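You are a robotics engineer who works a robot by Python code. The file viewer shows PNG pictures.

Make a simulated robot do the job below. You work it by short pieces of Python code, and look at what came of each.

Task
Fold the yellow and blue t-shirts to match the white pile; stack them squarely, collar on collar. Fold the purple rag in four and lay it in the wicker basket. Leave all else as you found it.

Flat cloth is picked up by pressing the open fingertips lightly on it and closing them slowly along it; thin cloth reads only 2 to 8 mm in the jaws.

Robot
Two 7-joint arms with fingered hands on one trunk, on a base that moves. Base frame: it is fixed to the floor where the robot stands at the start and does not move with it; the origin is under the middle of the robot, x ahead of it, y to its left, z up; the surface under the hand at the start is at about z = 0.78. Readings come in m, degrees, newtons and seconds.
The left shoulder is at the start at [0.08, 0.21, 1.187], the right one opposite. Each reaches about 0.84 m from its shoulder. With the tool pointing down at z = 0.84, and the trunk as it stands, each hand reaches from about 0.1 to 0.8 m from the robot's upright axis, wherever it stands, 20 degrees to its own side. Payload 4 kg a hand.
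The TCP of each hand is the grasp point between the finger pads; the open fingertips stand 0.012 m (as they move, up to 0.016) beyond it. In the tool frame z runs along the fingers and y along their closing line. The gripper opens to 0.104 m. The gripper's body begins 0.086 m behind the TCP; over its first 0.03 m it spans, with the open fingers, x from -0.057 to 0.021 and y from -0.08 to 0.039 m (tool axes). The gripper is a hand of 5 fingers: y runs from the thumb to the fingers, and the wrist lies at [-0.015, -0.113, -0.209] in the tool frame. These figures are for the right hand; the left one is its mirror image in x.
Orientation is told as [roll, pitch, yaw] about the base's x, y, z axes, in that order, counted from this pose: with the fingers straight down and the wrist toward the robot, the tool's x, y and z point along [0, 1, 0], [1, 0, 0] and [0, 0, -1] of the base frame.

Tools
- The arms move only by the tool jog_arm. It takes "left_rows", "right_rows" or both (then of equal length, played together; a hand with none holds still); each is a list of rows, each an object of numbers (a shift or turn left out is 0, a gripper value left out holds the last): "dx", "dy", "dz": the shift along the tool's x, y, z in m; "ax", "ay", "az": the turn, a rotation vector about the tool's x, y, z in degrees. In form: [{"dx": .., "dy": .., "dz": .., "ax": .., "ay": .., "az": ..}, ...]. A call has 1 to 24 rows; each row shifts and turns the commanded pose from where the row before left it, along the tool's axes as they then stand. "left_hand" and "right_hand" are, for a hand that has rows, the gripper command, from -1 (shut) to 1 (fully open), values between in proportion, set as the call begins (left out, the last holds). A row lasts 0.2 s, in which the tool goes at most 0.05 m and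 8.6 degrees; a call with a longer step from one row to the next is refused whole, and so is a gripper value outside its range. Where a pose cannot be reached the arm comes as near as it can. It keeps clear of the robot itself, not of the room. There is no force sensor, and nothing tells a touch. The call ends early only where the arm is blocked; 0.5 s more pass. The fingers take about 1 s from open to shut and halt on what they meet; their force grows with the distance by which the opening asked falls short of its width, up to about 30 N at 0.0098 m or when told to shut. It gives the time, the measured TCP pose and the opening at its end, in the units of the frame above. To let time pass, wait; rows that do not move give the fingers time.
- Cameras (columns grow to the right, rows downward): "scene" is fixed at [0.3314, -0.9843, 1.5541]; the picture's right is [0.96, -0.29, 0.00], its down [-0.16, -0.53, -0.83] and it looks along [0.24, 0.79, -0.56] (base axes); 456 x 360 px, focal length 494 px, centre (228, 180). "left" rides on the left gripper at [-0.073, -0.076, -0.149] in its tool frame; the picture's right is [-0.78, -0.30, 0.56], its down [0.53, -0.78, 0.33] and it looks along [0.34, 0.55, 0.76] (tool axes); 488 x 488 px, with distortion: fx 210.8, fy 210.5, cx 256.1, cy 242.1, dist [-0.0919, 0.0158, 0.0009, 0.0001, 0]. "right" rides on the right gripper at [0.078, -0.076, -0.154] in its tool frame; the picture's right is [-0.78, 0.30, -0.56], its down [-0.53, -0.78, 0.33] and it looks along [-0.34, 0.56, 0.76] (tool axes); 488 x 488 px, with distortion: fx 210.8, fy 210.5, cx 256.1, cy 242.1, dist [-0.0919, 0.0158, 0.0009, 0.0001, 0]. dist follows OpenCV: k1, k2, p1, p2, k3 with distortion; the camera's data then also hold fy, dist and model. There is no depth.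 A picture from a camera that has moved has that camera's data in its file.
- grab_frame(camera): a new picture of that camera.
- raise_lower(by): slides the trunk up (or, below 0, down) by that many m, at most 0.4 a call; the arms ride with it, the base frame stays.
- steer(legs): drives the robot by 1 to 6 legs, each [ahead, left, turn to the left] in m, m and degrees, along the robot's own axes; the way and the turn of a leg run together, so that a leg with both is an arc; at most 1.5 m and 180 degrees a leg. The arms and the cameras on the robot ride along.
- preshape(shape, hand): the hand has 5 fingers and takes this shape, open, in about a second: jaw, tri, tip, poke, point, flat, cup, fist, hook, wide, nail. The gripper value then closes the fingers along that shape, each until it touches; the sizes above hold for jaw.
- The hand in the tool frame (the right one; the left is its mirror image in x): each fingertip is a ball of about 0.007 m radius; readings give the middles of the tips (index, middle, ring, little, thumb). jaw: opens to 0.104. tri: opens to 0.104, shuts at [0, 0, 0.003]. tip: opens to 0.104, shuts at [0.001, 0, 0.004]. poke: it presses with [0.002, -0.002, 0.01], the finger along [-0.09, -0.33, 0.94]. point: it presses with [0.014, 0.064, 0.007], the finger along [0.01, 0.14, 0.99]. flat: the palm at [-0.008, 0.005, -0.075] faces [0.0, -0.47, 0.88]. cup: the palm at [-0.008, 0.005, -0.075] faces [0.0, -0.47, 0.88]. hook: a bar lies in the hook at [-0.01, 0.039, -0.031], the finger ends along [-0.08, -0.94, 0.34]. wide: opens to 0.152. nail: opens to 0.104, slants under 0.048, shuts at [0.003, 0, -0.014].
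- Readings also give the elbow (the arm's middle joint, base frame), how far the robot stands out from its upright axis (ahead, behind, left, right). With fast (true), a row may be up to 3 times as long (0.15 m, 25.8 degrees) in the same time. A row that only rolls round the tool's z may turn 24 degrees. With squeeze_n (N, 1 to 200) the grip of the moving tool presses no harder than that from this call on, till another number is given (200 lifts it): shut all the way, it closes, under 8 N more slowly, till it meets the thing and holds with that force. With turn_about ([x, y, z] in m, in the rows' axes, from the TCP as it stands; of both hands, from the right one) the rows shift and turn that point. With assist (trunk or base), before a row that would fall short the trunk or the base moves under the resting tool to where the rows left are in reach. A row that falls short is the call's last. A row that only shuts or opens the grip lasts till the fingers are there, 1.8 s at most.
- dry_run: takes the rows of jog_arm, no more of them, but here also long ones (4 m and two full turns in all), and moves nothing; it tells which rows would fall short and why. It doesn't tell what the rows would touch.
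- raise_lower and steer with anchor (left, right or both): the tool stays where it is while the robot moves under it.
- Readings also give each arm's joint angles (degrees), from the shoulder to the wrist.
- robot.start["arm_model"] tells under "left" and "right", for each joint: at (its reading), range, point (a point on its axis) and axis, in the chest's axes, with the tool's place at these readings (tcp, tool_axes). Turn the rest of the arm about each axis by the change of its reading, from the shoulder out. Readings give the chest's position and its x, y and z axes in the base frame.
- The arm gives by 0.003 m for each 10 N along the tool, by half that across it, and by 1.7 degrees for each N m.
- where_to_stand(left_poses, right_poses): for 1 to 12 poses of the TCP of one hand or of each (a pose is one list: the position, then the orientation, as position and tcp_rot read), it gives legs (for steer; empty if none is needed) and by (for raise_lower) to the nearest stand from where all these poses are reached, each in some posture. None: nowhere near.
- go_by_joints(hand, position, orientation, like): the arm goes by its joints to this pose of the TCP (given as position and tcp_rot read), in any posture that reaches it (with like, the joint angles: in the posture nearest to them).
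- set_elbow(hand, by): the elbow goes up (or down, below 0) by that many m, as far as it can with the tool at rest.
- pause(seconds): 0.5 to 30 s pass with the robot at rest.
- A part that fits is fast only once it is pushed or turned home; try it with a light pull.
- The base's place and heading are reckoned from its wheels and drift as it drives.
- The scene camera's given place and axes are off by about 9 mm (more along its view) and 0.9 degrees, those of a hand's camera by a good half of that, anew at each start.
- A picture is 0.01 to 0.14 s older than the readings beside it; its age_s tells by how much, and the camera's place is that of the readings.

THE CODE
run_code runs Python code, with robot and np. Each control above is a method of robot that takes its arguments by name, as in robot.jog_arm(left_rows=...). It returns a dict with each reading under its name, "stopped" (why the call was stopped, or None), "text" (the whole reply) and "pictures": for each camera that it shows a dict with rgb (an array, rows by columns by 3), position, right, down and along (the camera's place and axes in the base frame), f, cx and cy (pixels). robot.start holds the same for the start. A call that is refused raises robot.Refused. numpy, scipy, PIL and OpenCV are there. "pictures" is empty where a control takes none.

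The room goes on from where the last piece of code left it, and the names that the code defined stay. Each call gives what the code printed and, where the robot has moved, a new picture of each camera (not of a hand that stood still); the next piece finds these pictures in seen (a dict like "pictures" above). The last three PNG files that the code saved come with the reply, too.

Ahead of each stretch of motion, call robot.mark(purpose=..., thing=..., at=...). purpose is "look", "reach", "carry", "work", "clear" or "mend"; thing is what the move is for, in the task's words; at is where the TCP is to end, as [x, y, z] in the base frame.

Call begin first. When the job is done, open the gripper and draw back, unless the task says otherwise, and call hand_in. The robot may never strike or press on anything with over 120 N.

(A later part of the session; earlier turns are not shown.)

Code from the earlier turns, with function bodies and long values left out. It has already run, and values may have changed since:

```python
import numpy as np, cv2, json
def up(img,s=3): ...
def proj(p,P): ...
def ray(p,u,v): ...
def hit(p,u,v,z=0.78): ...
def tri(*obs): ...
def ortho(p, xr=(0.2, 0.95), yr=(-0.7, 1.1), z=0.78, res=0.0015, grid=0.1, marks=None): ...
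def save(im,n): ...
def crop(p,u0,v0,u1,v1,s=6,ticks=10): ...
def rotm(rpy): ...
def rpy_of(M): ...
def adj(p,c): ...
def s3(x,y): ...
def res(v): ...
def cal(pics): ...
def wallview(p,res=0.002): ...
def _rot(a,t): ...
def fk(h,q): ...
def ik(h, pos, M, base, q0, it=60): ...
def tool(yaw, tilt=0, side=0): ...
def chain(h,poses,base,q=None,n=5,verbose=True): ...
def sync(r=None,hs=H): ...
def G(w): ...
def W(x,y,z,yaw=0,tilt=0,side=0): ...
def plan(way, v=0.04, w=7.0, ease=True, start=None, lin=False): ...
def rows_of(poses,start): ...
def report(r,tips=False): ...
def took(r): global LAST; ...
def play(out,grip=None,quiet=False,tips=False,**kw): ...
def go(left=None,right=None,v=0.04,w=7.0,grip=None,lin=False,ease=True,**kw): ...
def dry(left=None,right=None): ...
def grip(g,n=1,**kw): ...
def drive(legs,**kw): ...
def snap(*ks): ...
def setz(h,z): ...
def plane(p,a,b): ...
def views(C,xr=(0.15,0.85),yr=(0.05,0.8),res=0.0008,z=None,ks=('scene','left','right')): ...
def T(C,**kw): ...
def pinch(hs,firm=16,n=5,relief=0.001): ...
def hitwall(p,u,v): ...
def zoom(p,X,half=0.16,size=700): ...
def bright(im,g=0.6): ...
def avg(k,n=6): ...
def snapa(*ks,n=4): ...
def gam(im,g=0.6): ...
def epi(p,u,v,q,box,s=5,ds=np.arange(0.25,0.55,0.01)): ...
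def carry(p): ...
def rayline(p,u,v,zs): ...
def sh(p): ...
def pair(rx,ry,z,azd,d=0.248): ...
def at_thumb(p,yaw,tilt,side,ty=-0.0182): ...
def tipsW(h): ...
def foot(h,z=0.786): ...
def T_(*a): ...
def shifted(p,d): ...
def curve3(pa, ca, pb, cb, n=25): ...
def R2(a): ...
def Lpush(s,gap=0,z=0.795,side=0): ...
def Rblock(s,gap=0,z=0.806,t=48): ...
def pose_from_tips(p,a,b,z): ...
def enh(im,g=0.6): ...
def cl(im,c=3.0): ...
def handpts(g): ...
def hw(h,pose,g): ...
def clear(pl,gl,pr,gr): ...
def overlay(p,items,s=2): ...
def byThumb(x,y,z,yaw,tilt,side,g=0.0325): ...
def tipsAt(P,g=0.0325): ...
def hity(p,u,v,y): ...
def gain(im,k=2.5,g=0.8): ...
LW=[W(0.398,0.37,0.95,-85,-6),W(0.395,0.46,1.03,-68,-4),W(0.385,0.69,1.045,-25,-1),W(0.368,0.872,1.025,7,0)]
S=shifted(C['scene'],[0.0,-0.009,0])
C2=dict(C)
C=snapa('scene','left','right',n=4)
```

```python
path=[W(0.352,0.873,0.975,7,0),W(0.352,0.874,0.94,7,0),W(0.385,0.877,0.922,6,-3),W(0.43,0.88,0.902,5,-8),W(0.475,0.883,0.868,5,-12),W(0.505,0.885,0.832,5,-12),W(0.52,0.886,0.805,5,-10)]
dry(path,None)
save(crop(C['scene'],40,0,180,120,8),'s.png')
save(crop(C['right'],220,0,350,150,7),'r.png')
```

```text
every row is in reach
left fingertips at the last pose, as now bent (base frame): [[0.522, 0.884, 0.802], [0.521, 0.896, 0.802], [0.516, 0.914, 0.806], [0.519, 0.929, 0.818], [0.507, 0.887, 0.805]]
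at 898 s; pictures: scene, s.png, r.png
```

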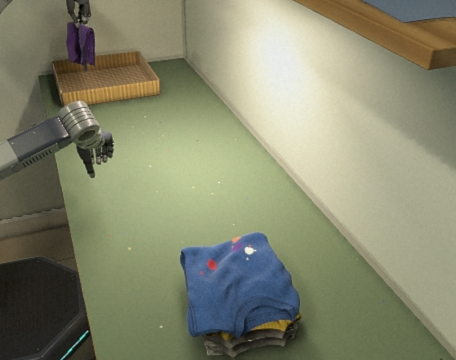

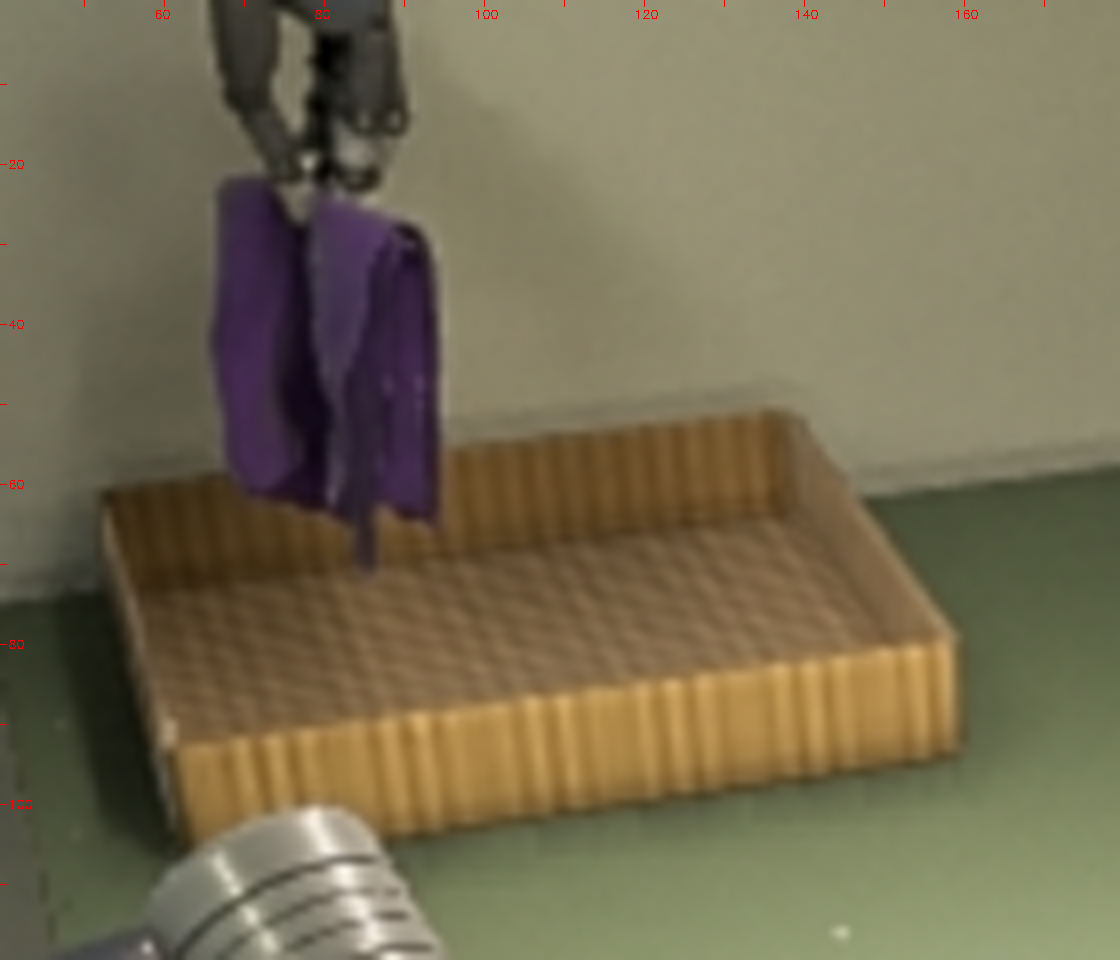

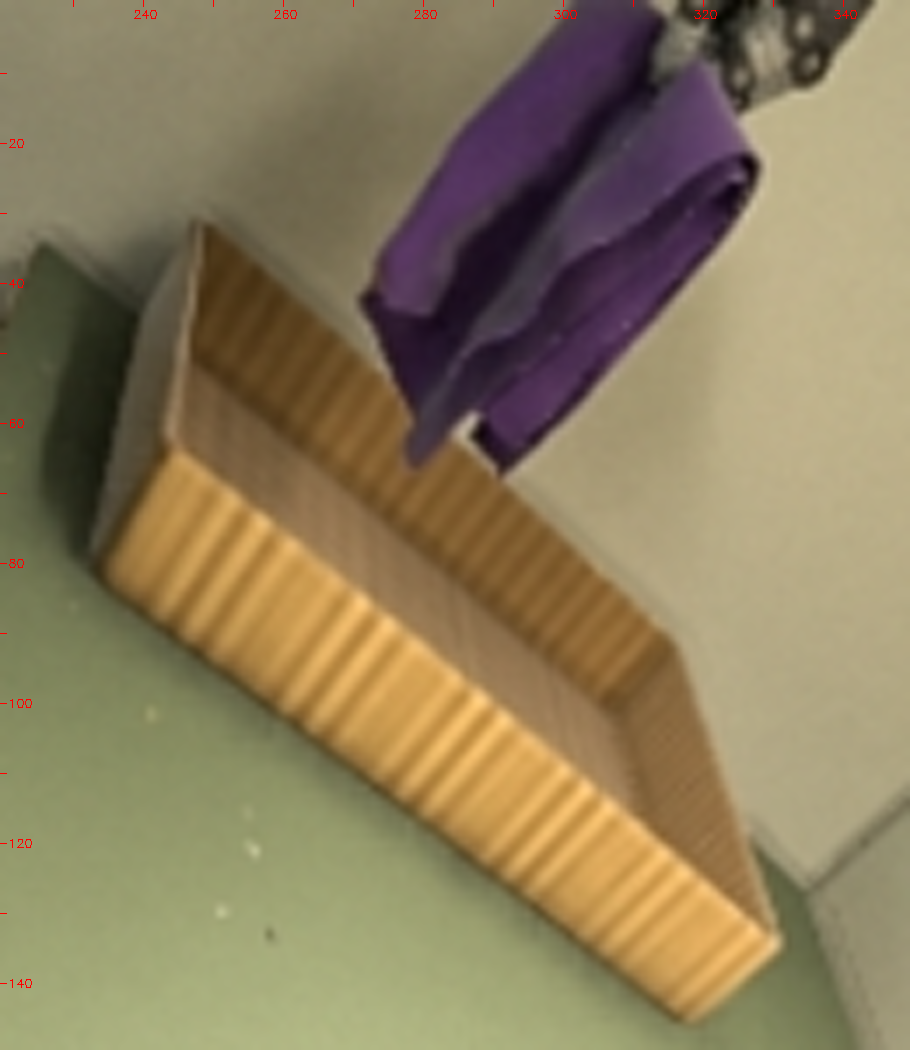

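```python
robot.mark(purpose="carry",thing="purple rag into the wicker basket",at=[0.52,0.886,0.805])
go([W(0.352,0.873,0.975,7,0),W(0.354,0.874,0.938,7,0),W(0.388,0.877,0.918,6,-4),W(0.432,0.88,0.898,5,-9)],None,v=[0.025,0.015,0.014,0.014],tips=True)
C=snapa('scene','left','right',n=3)
save(crop(C['scene'],40,0,180,120,8),'s.png')
save(crop(C['right'],220,0,350,150,7),'r.png')
save(cv2.resize(np.array(C['left']['rgb']).astype(np.uint8),None,fx=2,fy=2,interpolation=cv2.INTER_CUBIC),'l.png')
```

```text
t=901.0 stop=None base=[-0.0192, 0.3402, -0.3] chest z=1.187
 l pos=[0.4315, 0.8794, 0.9001] rot=[0.1, 9.0, 5.1] open=0.0 err_mm=[-0.5 -0.6  2.1] 0.1deg elb=[0.097, 0.782, 1.0] q=[78, 54, -49, 76, 50, -85, -19]
   tips=[[-0.002, 0.0036, 0.0036], [0.0104, 0.004, 0.0036], [0.0287, 0.0001, 0.0008], [0.0424, 0.002, -0.0118], [0.002, -0.011, 0.005]] z=[0.896  0.8959 0.8993 0.9115 0.8969]
 r pos=[0.3196, 0.1206, 0.8859] rot=[-0.1, -6.1, 77.7] open=0.0374 err_mm=[-0.4  0.6  0.9] 0.3deg elb=[0.029, -0.095, 0.99] q=[92, 49, -88, 112, -90, 85, 119]
   tips=[[0.006, 0.0252, 0.0044], [-0.0109, 0.0245, 0.0036], [-0.0264, 0.026, 0.0], [-0.0434, 0.0281, -0.0118], [0.0, -0.026, 0.002]] z=[0.8842 0.8849 0.8887 0.9007 0.8811]
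at 901 s; pictures: scene, left, s.png, r.png, l.png
```

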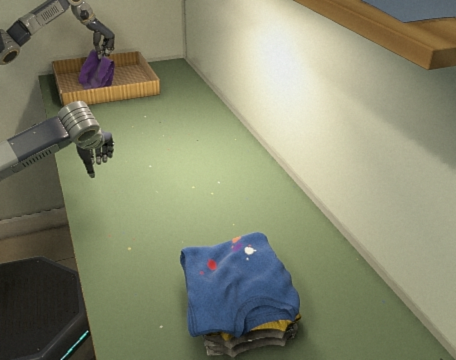

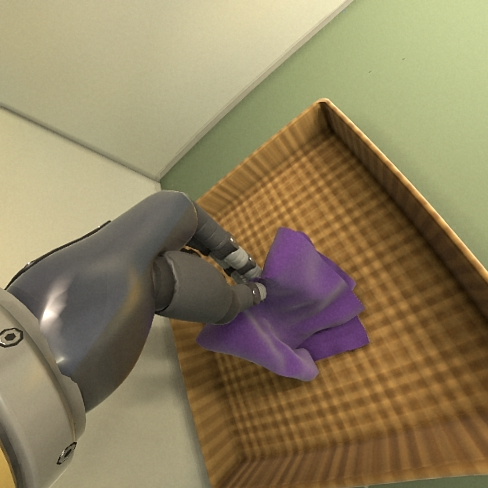

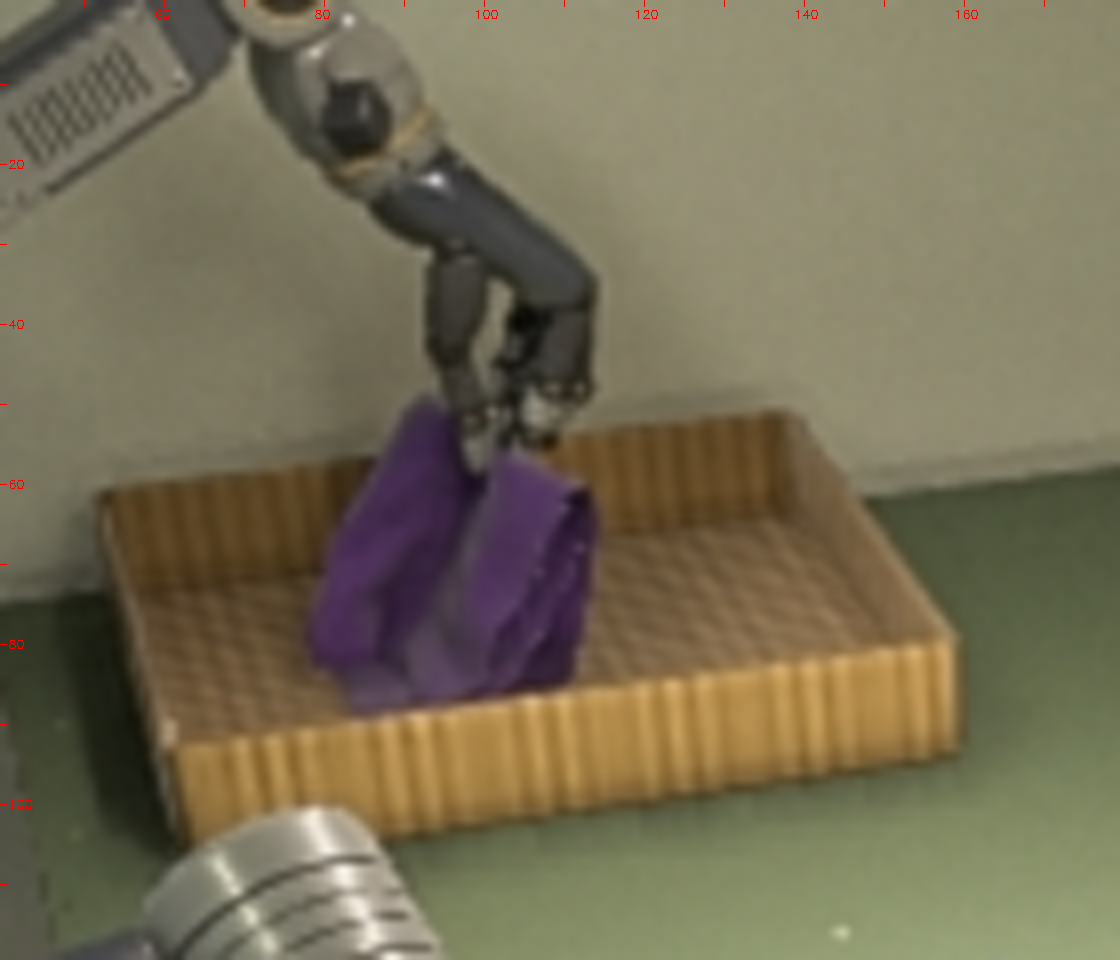

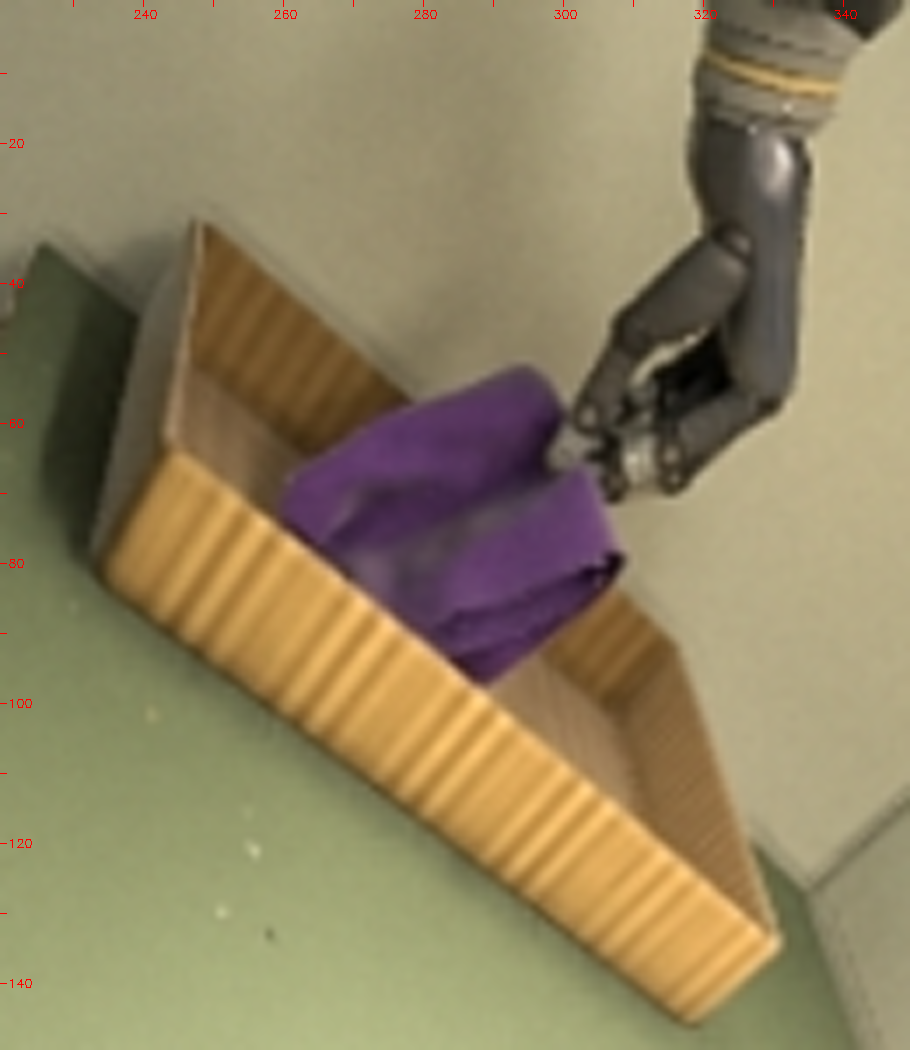

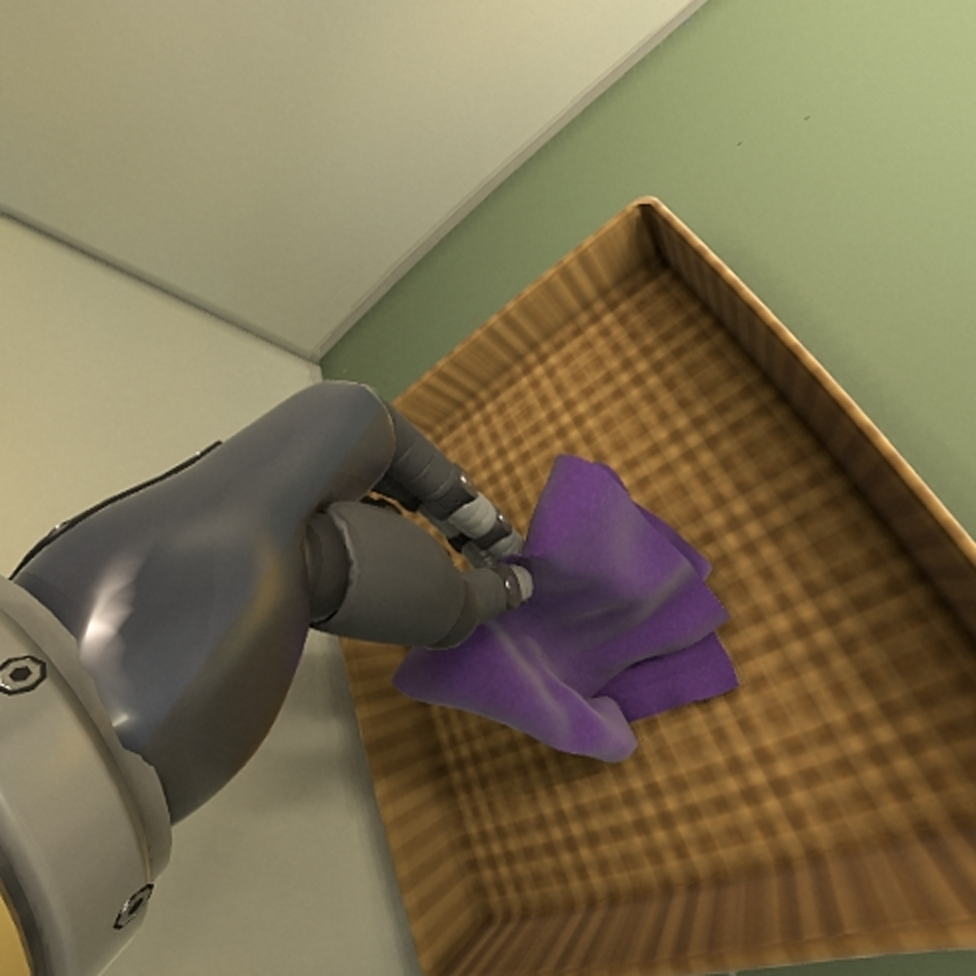

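```python
go([W(0.478,0.883,0.874,5,-13),W(0.512,0.886,0.842,5,-15)],None,v=0.014,tips=True)
C=snapa('scene','left','right',n=3)
save(crop(C['scene'],40,0,180,120,8),'s.png')
save(crop(C['right'],220,0,350,150,7),'r.png')
save(cv2.resize(np.array(C['left']['rgb']).astype(np.uint8),None,fx=2,fy=2,interpolation=cv2.INTER_CUBIC),'l.png')
```

```text
t=903.4 stop=None base=[-0.0192, 0.3402, -0.3] chest z=1.1874
 l pos=[0.5111, 0.8855, 0.8431] rot=[0.2, 15.1, 5.1] open=0.0 err_mm=[-0.9 -0.5  1.1] 0.2deg elb=[0.178, 0.78, 1.034] q=[60, 62, -50, 47, 50, -74, -21]
   tips=[[-0.002, 0.0036, 0.0036], [0.0104, 0.004, 0.0036], [0.0287, 0.0001, 0.0008], [0.0424, 0.002, -0.0118], [0.002, -0.011, 0.005]] z=[0.8387 0.8386 0.8424 0.8541 0.8411]
 r pos=[0.3196, 0.1207, 0.8859] rot=[-0.1, -6.1, 77.7] open=0.0374 err_mm=[-0.4  0.7  0.9] 0.3deg elb=[0.028, -0.095, 0.99] q=[92, 49, -88, 112, -90, 85, 119]
   tips=[[0.006, 0.0252, 0.0044], [-0.0109, 0.0245, 0.0036], [-0.0264, 0.026, 0.0], [-0.0434, 0.0281, -0.0118], [0.0, -0.026, 0.002]] z=[0.8842 0.8849 0.8887 0.9007 0.8811]
at 904 s; pictures: scene, left, s.png, r.png, l.png
```

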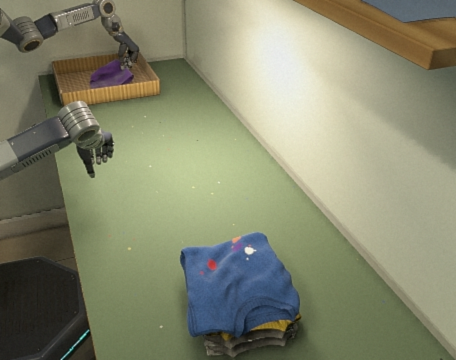

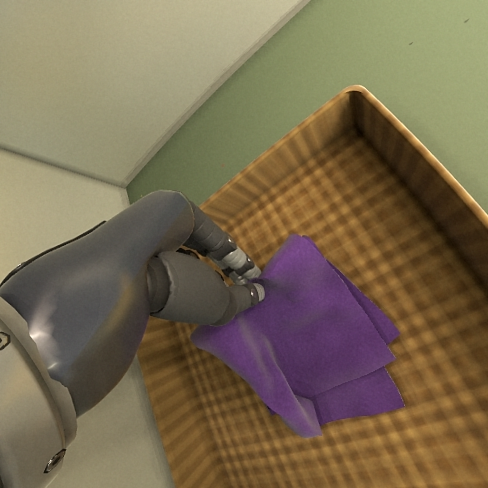

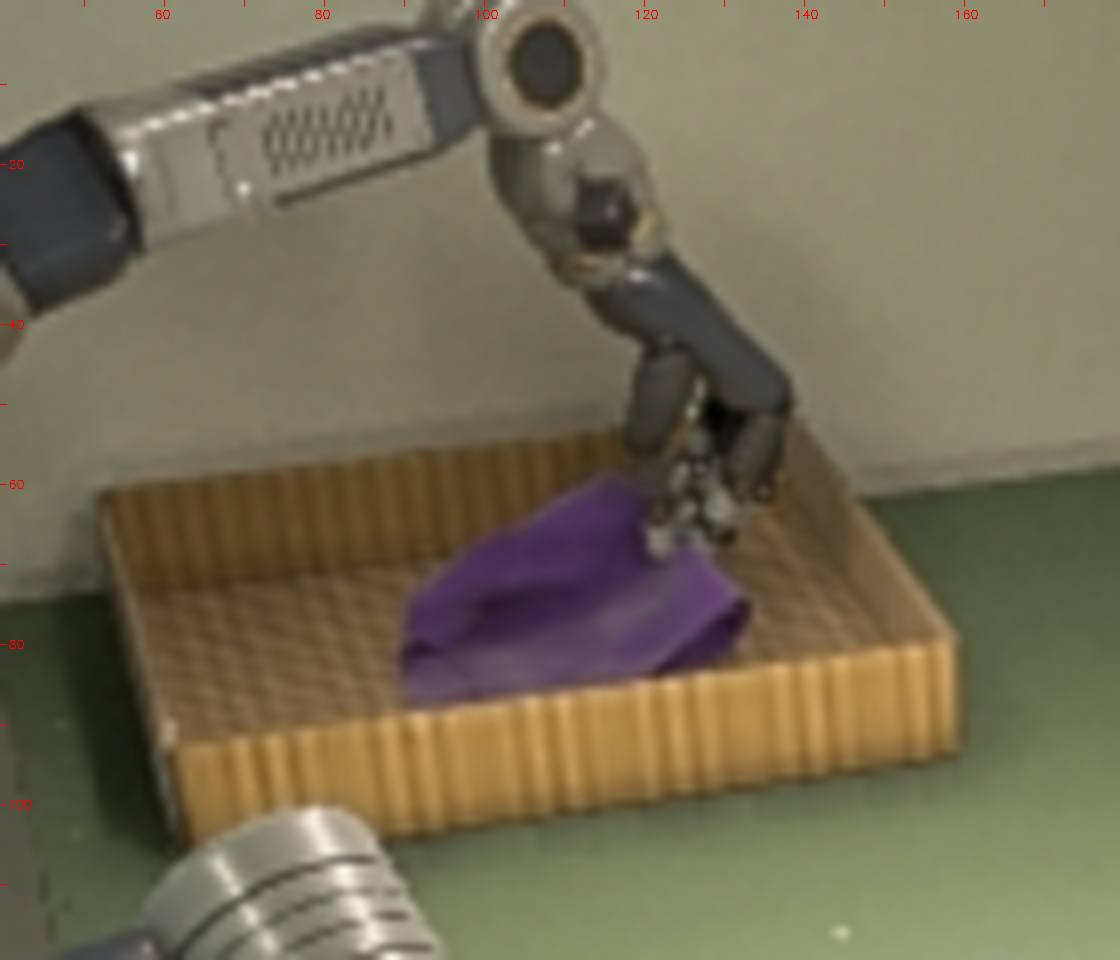

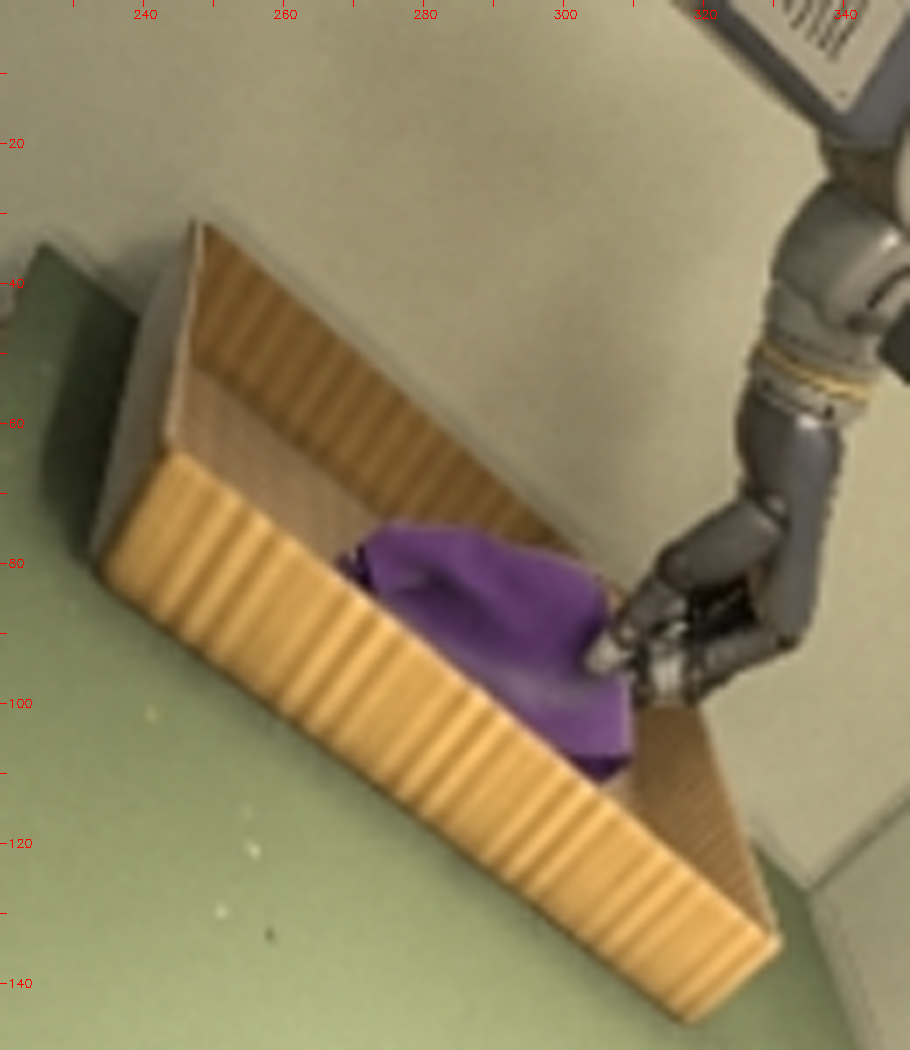

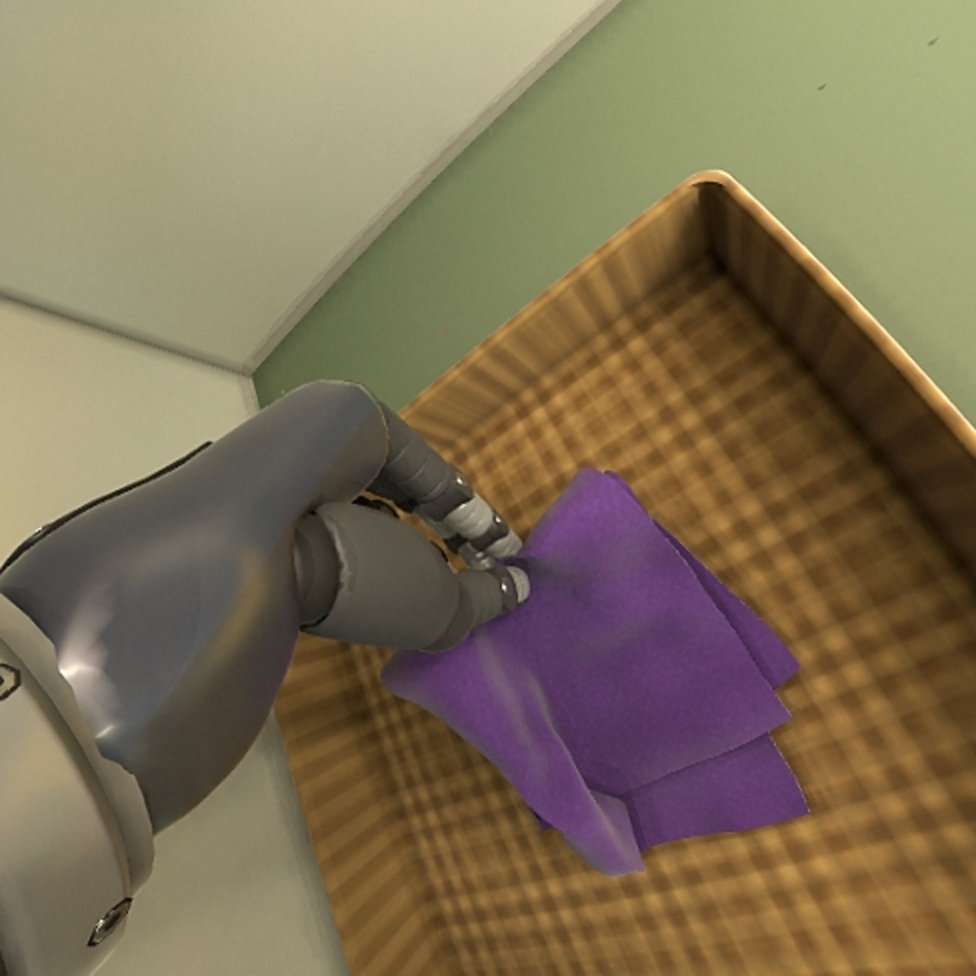

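```python
Cprev=C
go([W(0.523,0.888,0.822,7,-15),W(0.527,0.889,0.806,8,-15)],None,v=0.010,tips=True)
C=snapa('scene','left','right',n=3)
save(crop(C['scene'],40,0,180,120,8),'s.png')
save(crop(C['right'],220,0,350,150,7),'r.png')
save(cv2.resize(np.array(C['left']['rgb']).astype(np.uint8),None,fx=2,fy=2,interpolation=cv2.INTER_CUBIC),'l.png')
```

```text
t=905.1 stop=None base=[-0.0192, 0.3402, -0.3] chest z=1.1874
 l pos=[0.5261, 0.8881, 0.808] rot=[0.3, 14.9, 7.9] open=0.0 err_mm=[-0.9 -0.9  2. ] 0.4deg elb=[0.193, 0.77, 1.031] q=[56, 61, -49, 39, 49, -68, -21]
   tips=[[-0.002, 0.0036, 0.0036], [0.0104, 0.004, 0.0036], [0.0287, 0.0001, 0.0008], [0.0424, 0.002, -0.0118], [0.002, -0.011, 0.005]] z=[0.8036 0.8035 0.8073 0.8191 0.806 ]
 r pos=[0.3196, 0.1205, 0.8859] rot=[-0.1, -6.1, 77.7] open=0.0374 err_mm=[-0.4  0.5  0.9] 0.3deg elb=[0.028, -0.095, 0.99] q=[92, 49, -88, 112, -90, 85, 119]
   tips=[[0.006, 0.0252, 0.0044], [-0.0109, 0.0245, 0.0036], [-0.0264, 0.026, 0.0], [-0.0434, 0.0281, -0.0118], [0.0, -0.026, 0.002]] z=[0.8842 0.8849 0.8887 0.9007 0.8811]
at 905 s; pictures: scene, left, s.png, r.png, l.png
```

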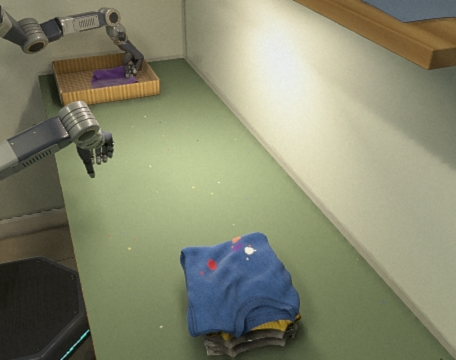

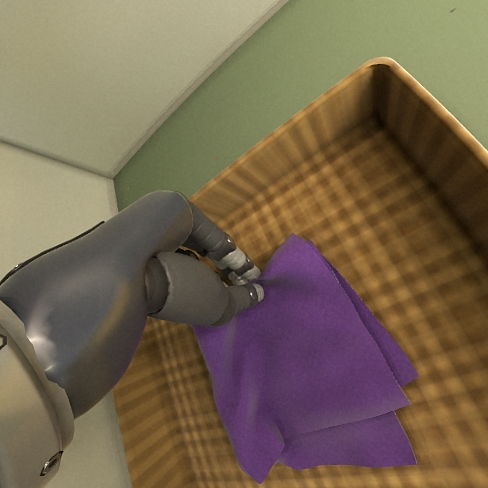

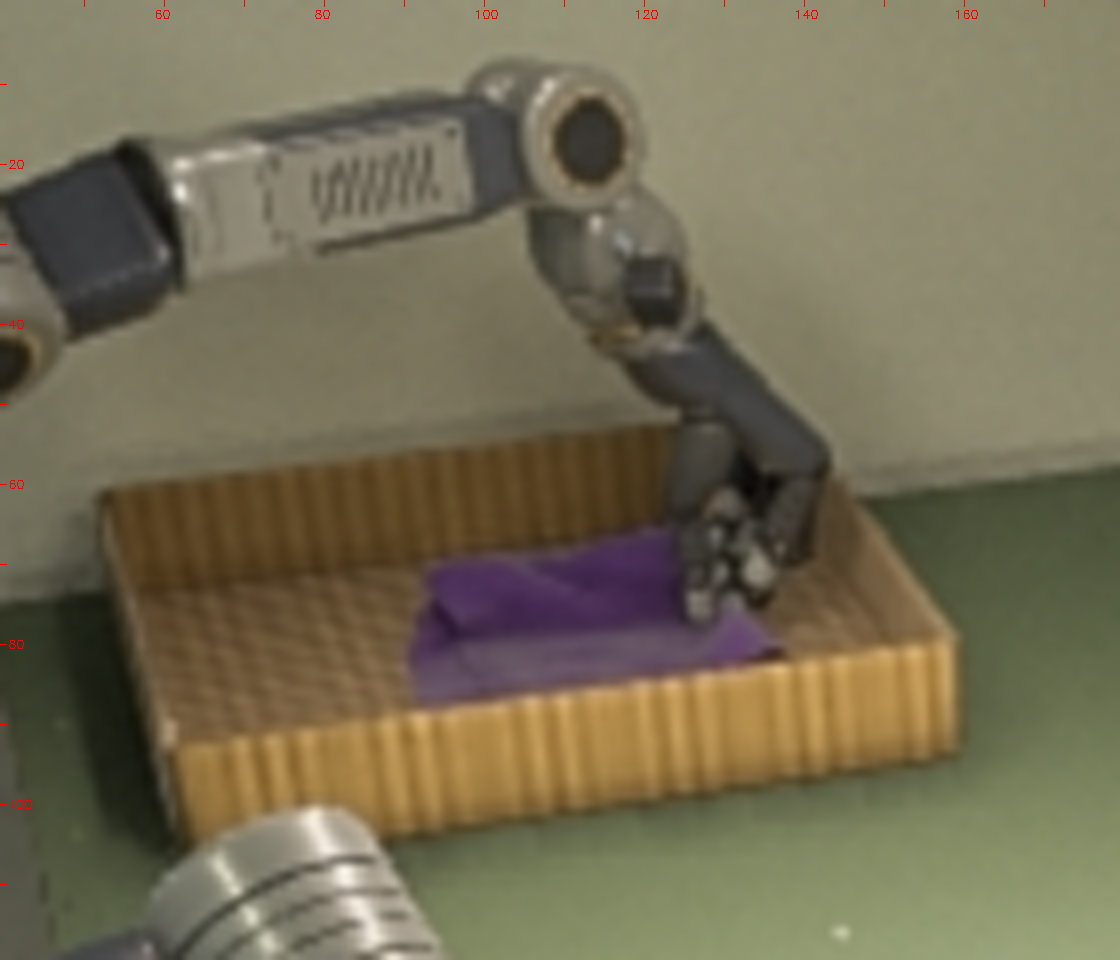

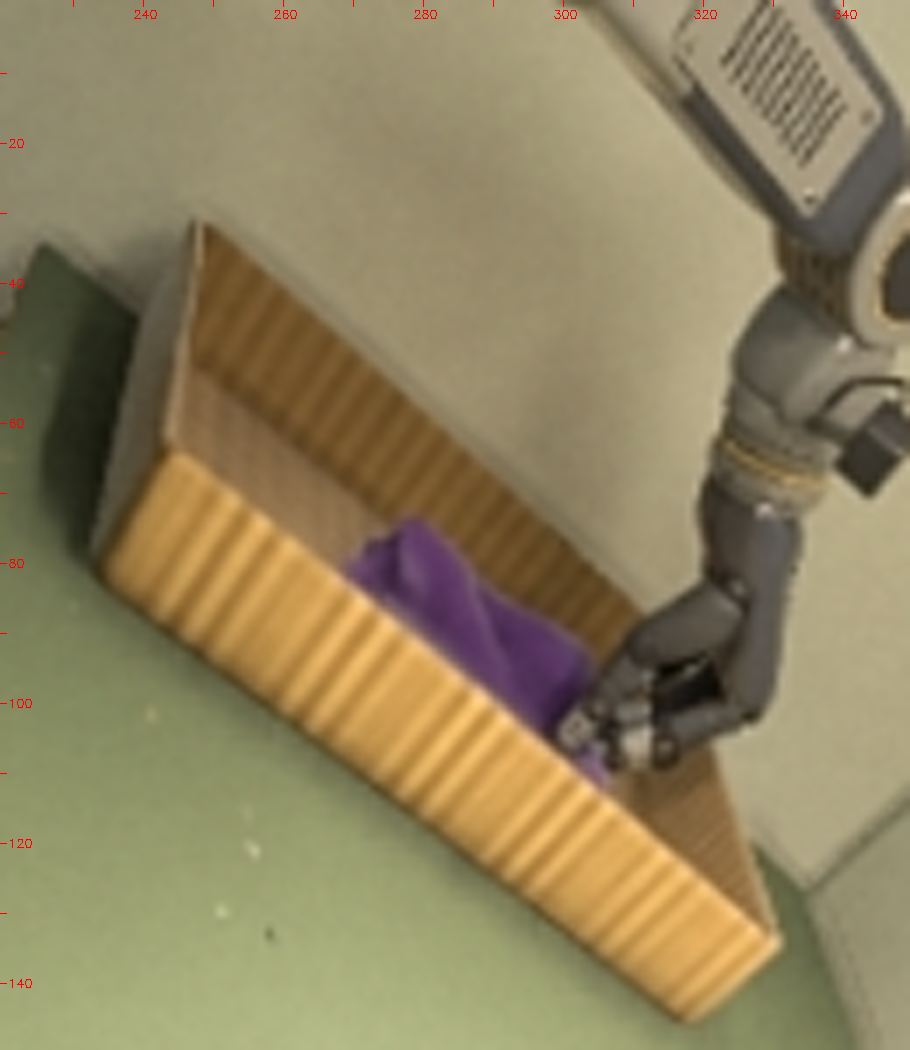

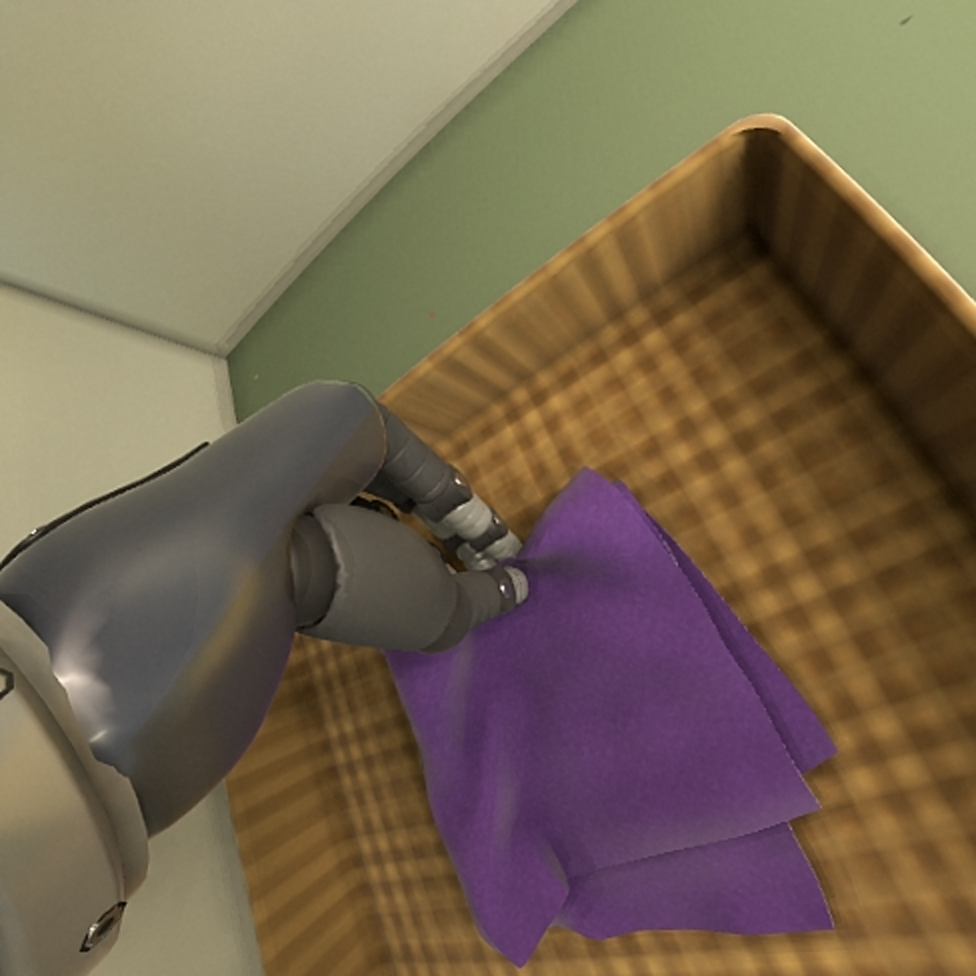

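```python
for ps,g in [(W(0.527,0.889,0.806,8,-15),0.003),(W(0.532,0.889,0.810,8,-10),0.025),(W(0.536,0.889,0.825,8,-8),0.025),(W(0.53,0.889,0.86,8,-5),0.025)]:
    A,ra=hw('left',ps,g)
    m=(A[:,2]-ra)<0.85
    if m.any():
        i=np.argmax(np.where(m,A[:,0]+ra+0.078*(A[:,1]-0.885),-1)); print(A[i].round(3),ra[i],(A[i,0]+ra[i]+0.078*(A[i,1]-0.885)).round(3))
p=C['left']
for uv in [(194,198),(230,168),(300,113),(365,63)]: print(hit(p,*uv,z=0.843).round(3))
save(ortho(p,(0.3,0.65),(0.7,1.08),z=0.795,res=0.0005,grid=0.05),'o.png')
```

```text
[0.574 0.885 0.857] 0.01 0.584
[0.588 0.889 0.831] 0.01 0.599
[0.592 0.889 0.848] 0.01 0.602
[0.559 0.887 0.857] 0.008 0.568
[0.6   0.893 0.843]
[0.603 0.854 0.843]
[0.608 0.793 0.843]
[0.613 0.746 0.843]
at 905 s; pictures: o.png
```

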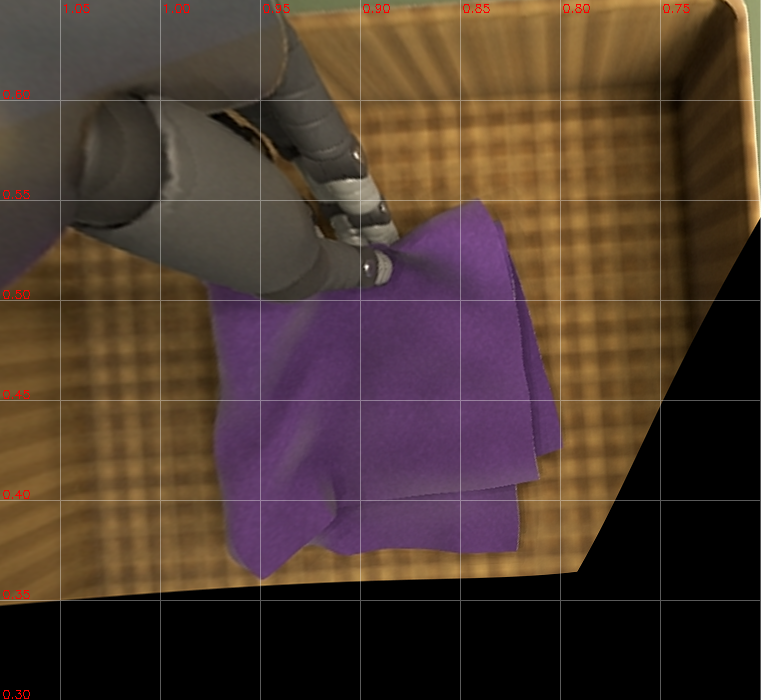

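```python
rel=[W(0.529,0.889,0.808,8,-8),W(0.533,0.889,0.826,8,-3),W(0.525,0.885,0.87,8,0)]
for ps in rel:
    A,ra=hw('left',ps,0.02)
    m=(A[:,2]-ra)<0.85
    if m.any():
        i=np.argmax(np.where(m,A[:,0]+ra+0.078*(A[:,1]-0.885),-1)); print(A[i].round(3),ra[i],(A[i,0]+ra[i]+0.078*(A[i,1]-0.885)).round(3))
dry(rel,None)
```

```text
[0.58  0.888 0.831] 0.01 0.591
[0.582 0.888 0.853] 0.01 0.592
every row is in reach
left fingertips at the last pose, as now bent (base frame): [[0.528, 0.883, 0.867], [0.527, 0.895, 0.867], [0.52, 0.912, 0.87], [0.52, 0.927, 0.883], [0.513, 0.885, 0.867]]
at 905 s; pictures: scene
```

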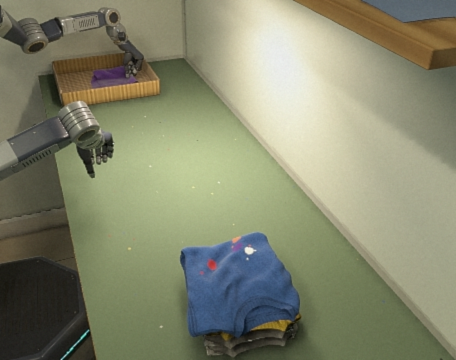

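```python
robot.mark(purpose="clear",thing="purple rag in the wicker basket",at=[0.525,0.885,0.87])
go([W(0.528,0.889,0.807,8,-11),W(0.529,0.889,0.809,8,-8),W(0.533,0.889,0.826,8,-3),W(0.525,0.885,0.87,8,0)],None,v=[0.002,0.003,0.008,0.02],w=2.5,grip={'left':0.02},tips=True)
C=snapa('scene','left','right',n=3)
save(crop(C['scene'],40,0,180,120,8),'s.png')
save(crop(C['right'],220,0,350,150,7),'r.png')
save(cv2.resize(np.array(C['left']['rgb']).astype(np.uint8),None,fx=2,fy=2,interpolation=cv2.INTER_CUBIC),'l.png')
```

```text
t=907.4 stop=None base=[-0.0192, 0.3402, -0.3] chest z=1.1869
 l pos=[0.5236, 0.8843, 0.8718] rot=[0.0, 0.0, 8.0] open=0.0215 err_mm=[-1.4 -0.7  1.8] 0.0deg elb=[0.139, 0.774, 1.002] q=[67, 54, -48, 62, 49, -67, -18]
   tips=[[-0.0058, 0.0165, 0.0039], [0.0109, 0.0177, 0.0048], [0.0282, 0.0184, -0.0003], [0.043, 0.0185, -0.012], [-0.0001, -0.0182, 0.0034]] z=[0.8679 0.867  0.8721 0.8838 0.8684]
 r pos=[0.3198, 0.1206, 0.8858] rot=[-0.1, -6.1, 77.7] open=0.0374 err_mm=[-0.2  0.6  0.8] 0.3deg elb=[0.029, -0.095, 0.99] q=[92, 49, -88, 112, -90, 85, 119]
   tips=[[0.006, 0.0252, 0.0044], [-0.0109, 0.0245, 0.0036], [-0.0264, 0.026, 0.0], [-0.0434, 0.0281, -0.0118], [0.0, -0.026, 0.002]] z=[0.8841 0.8848 0.8886 0.9006 0.881 ]
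at 907 s; pictures: scene, left, s.png, r.png, l.png
```

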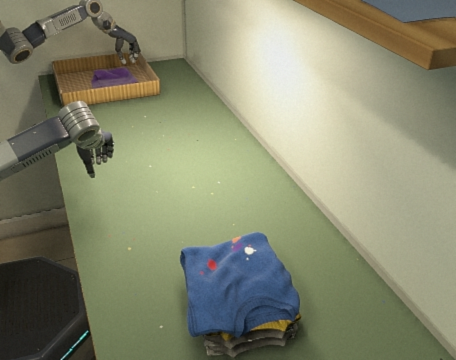

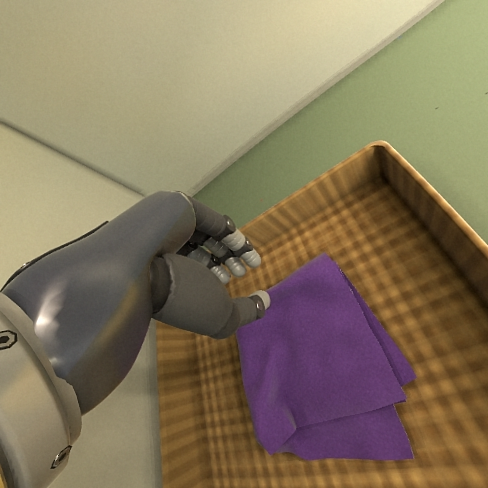

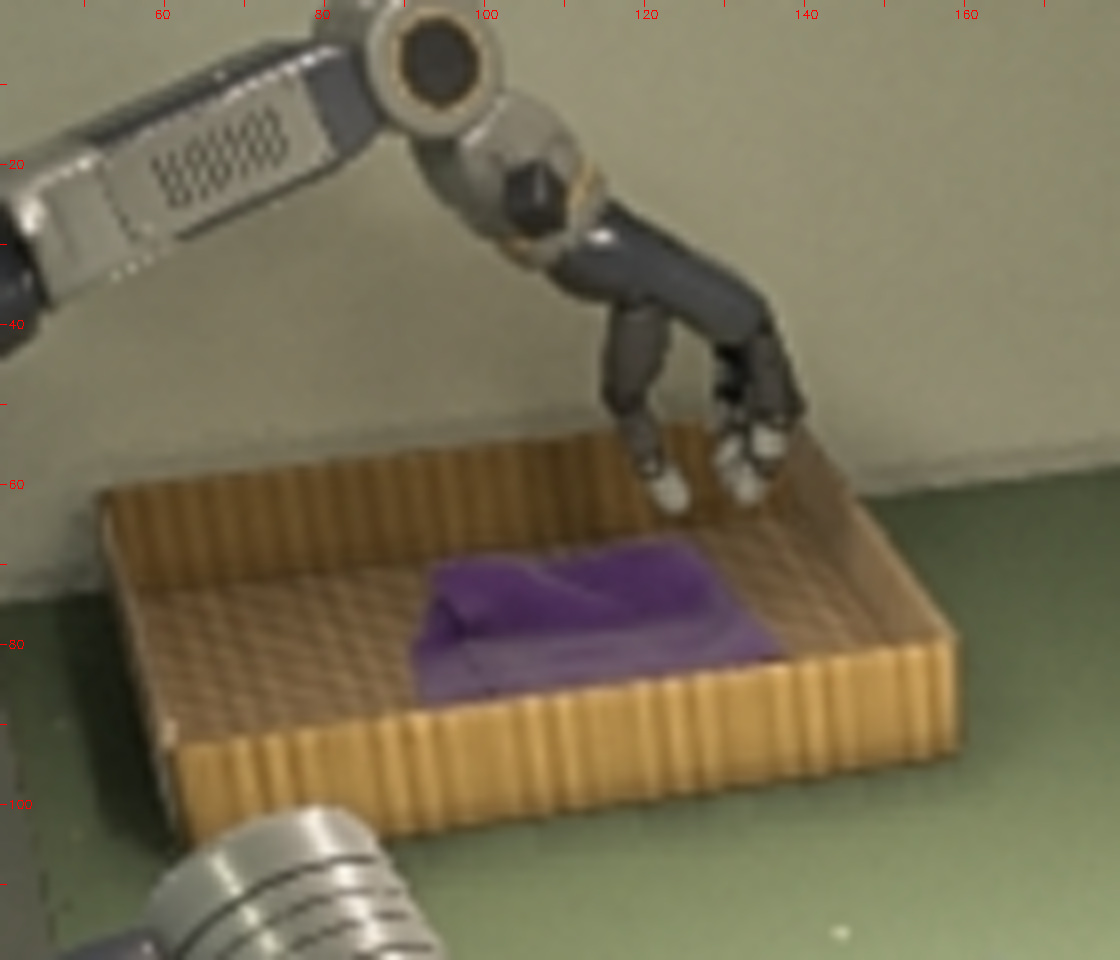

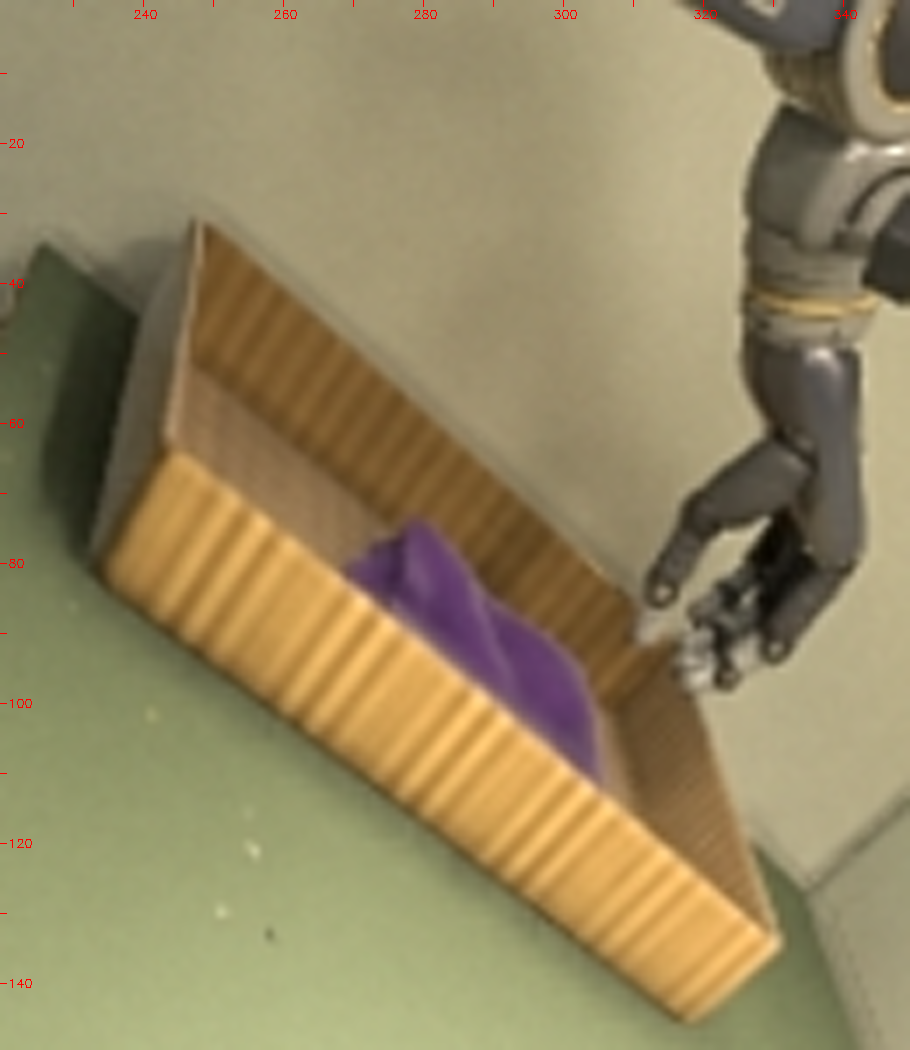

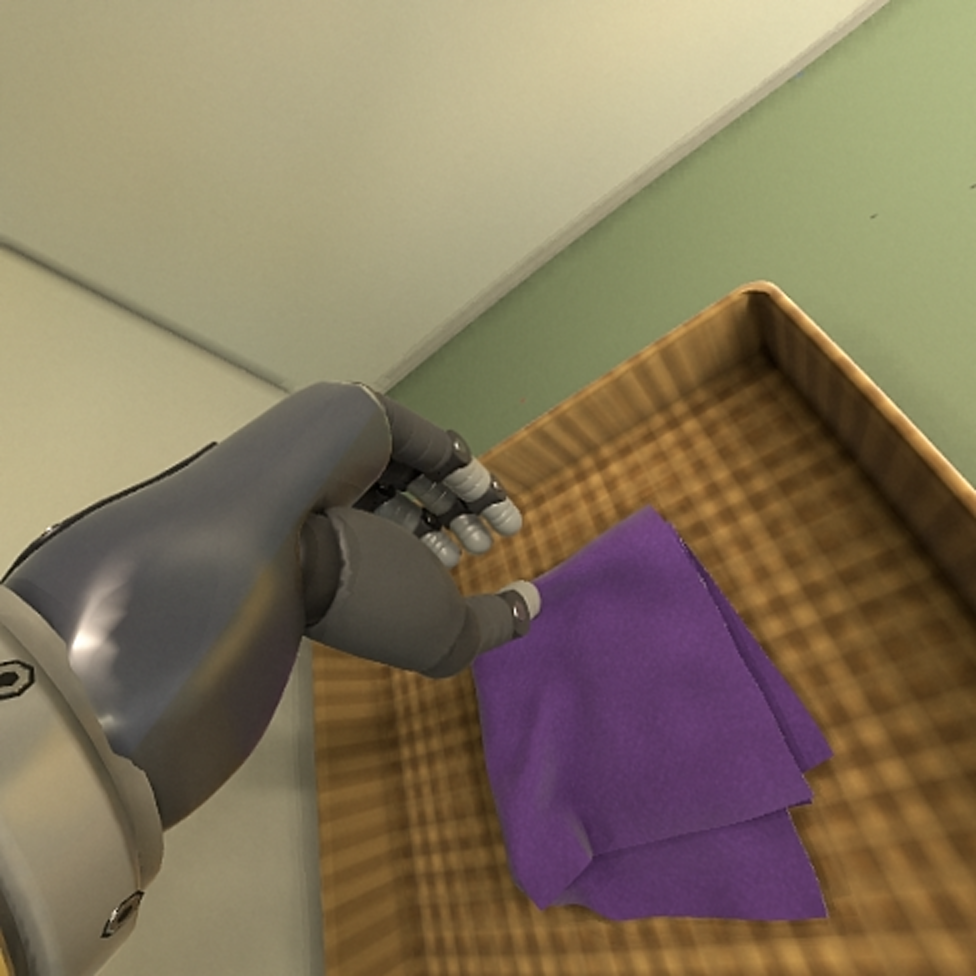

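```python
C=snapa('scene','left','right',n=6)
print(T(C,l=(272,454),s=(93.5,69.8)),T(C,l=(272,454),r=(278.5,74)))
print(T(C,l=(296,428),s=(97.5,78)))
print(T(C,l=(237,330),s=(125,67.5)))
save(gain(crop(C['left'],210,230,440,480,4),1.7),'l.png')
save(gain(crop(C['scene'],80,55,145,95,16),1.7),'s.png')
save(gain(ortho(C['left'],(0.3,0.65),(0.7,1.08),z=0.795,res=0.0005,grid=0.05),1.5),'o.png')
```

```text
(array([0.38  , 0.9289, 0.8258]), [0.0091, 0.0091]) (array([0.3917, 0.9217, 0.8286]), [0.0012, 0.0012])
(array([0.3905, 0.9147, 0.7978]), [0.0085, 0.0085])
(array([0.4961, 0.9422, 0.8237]), [0.0011, 0.0011])
at 907 s; pictures: l.png, s.png, o.png
```

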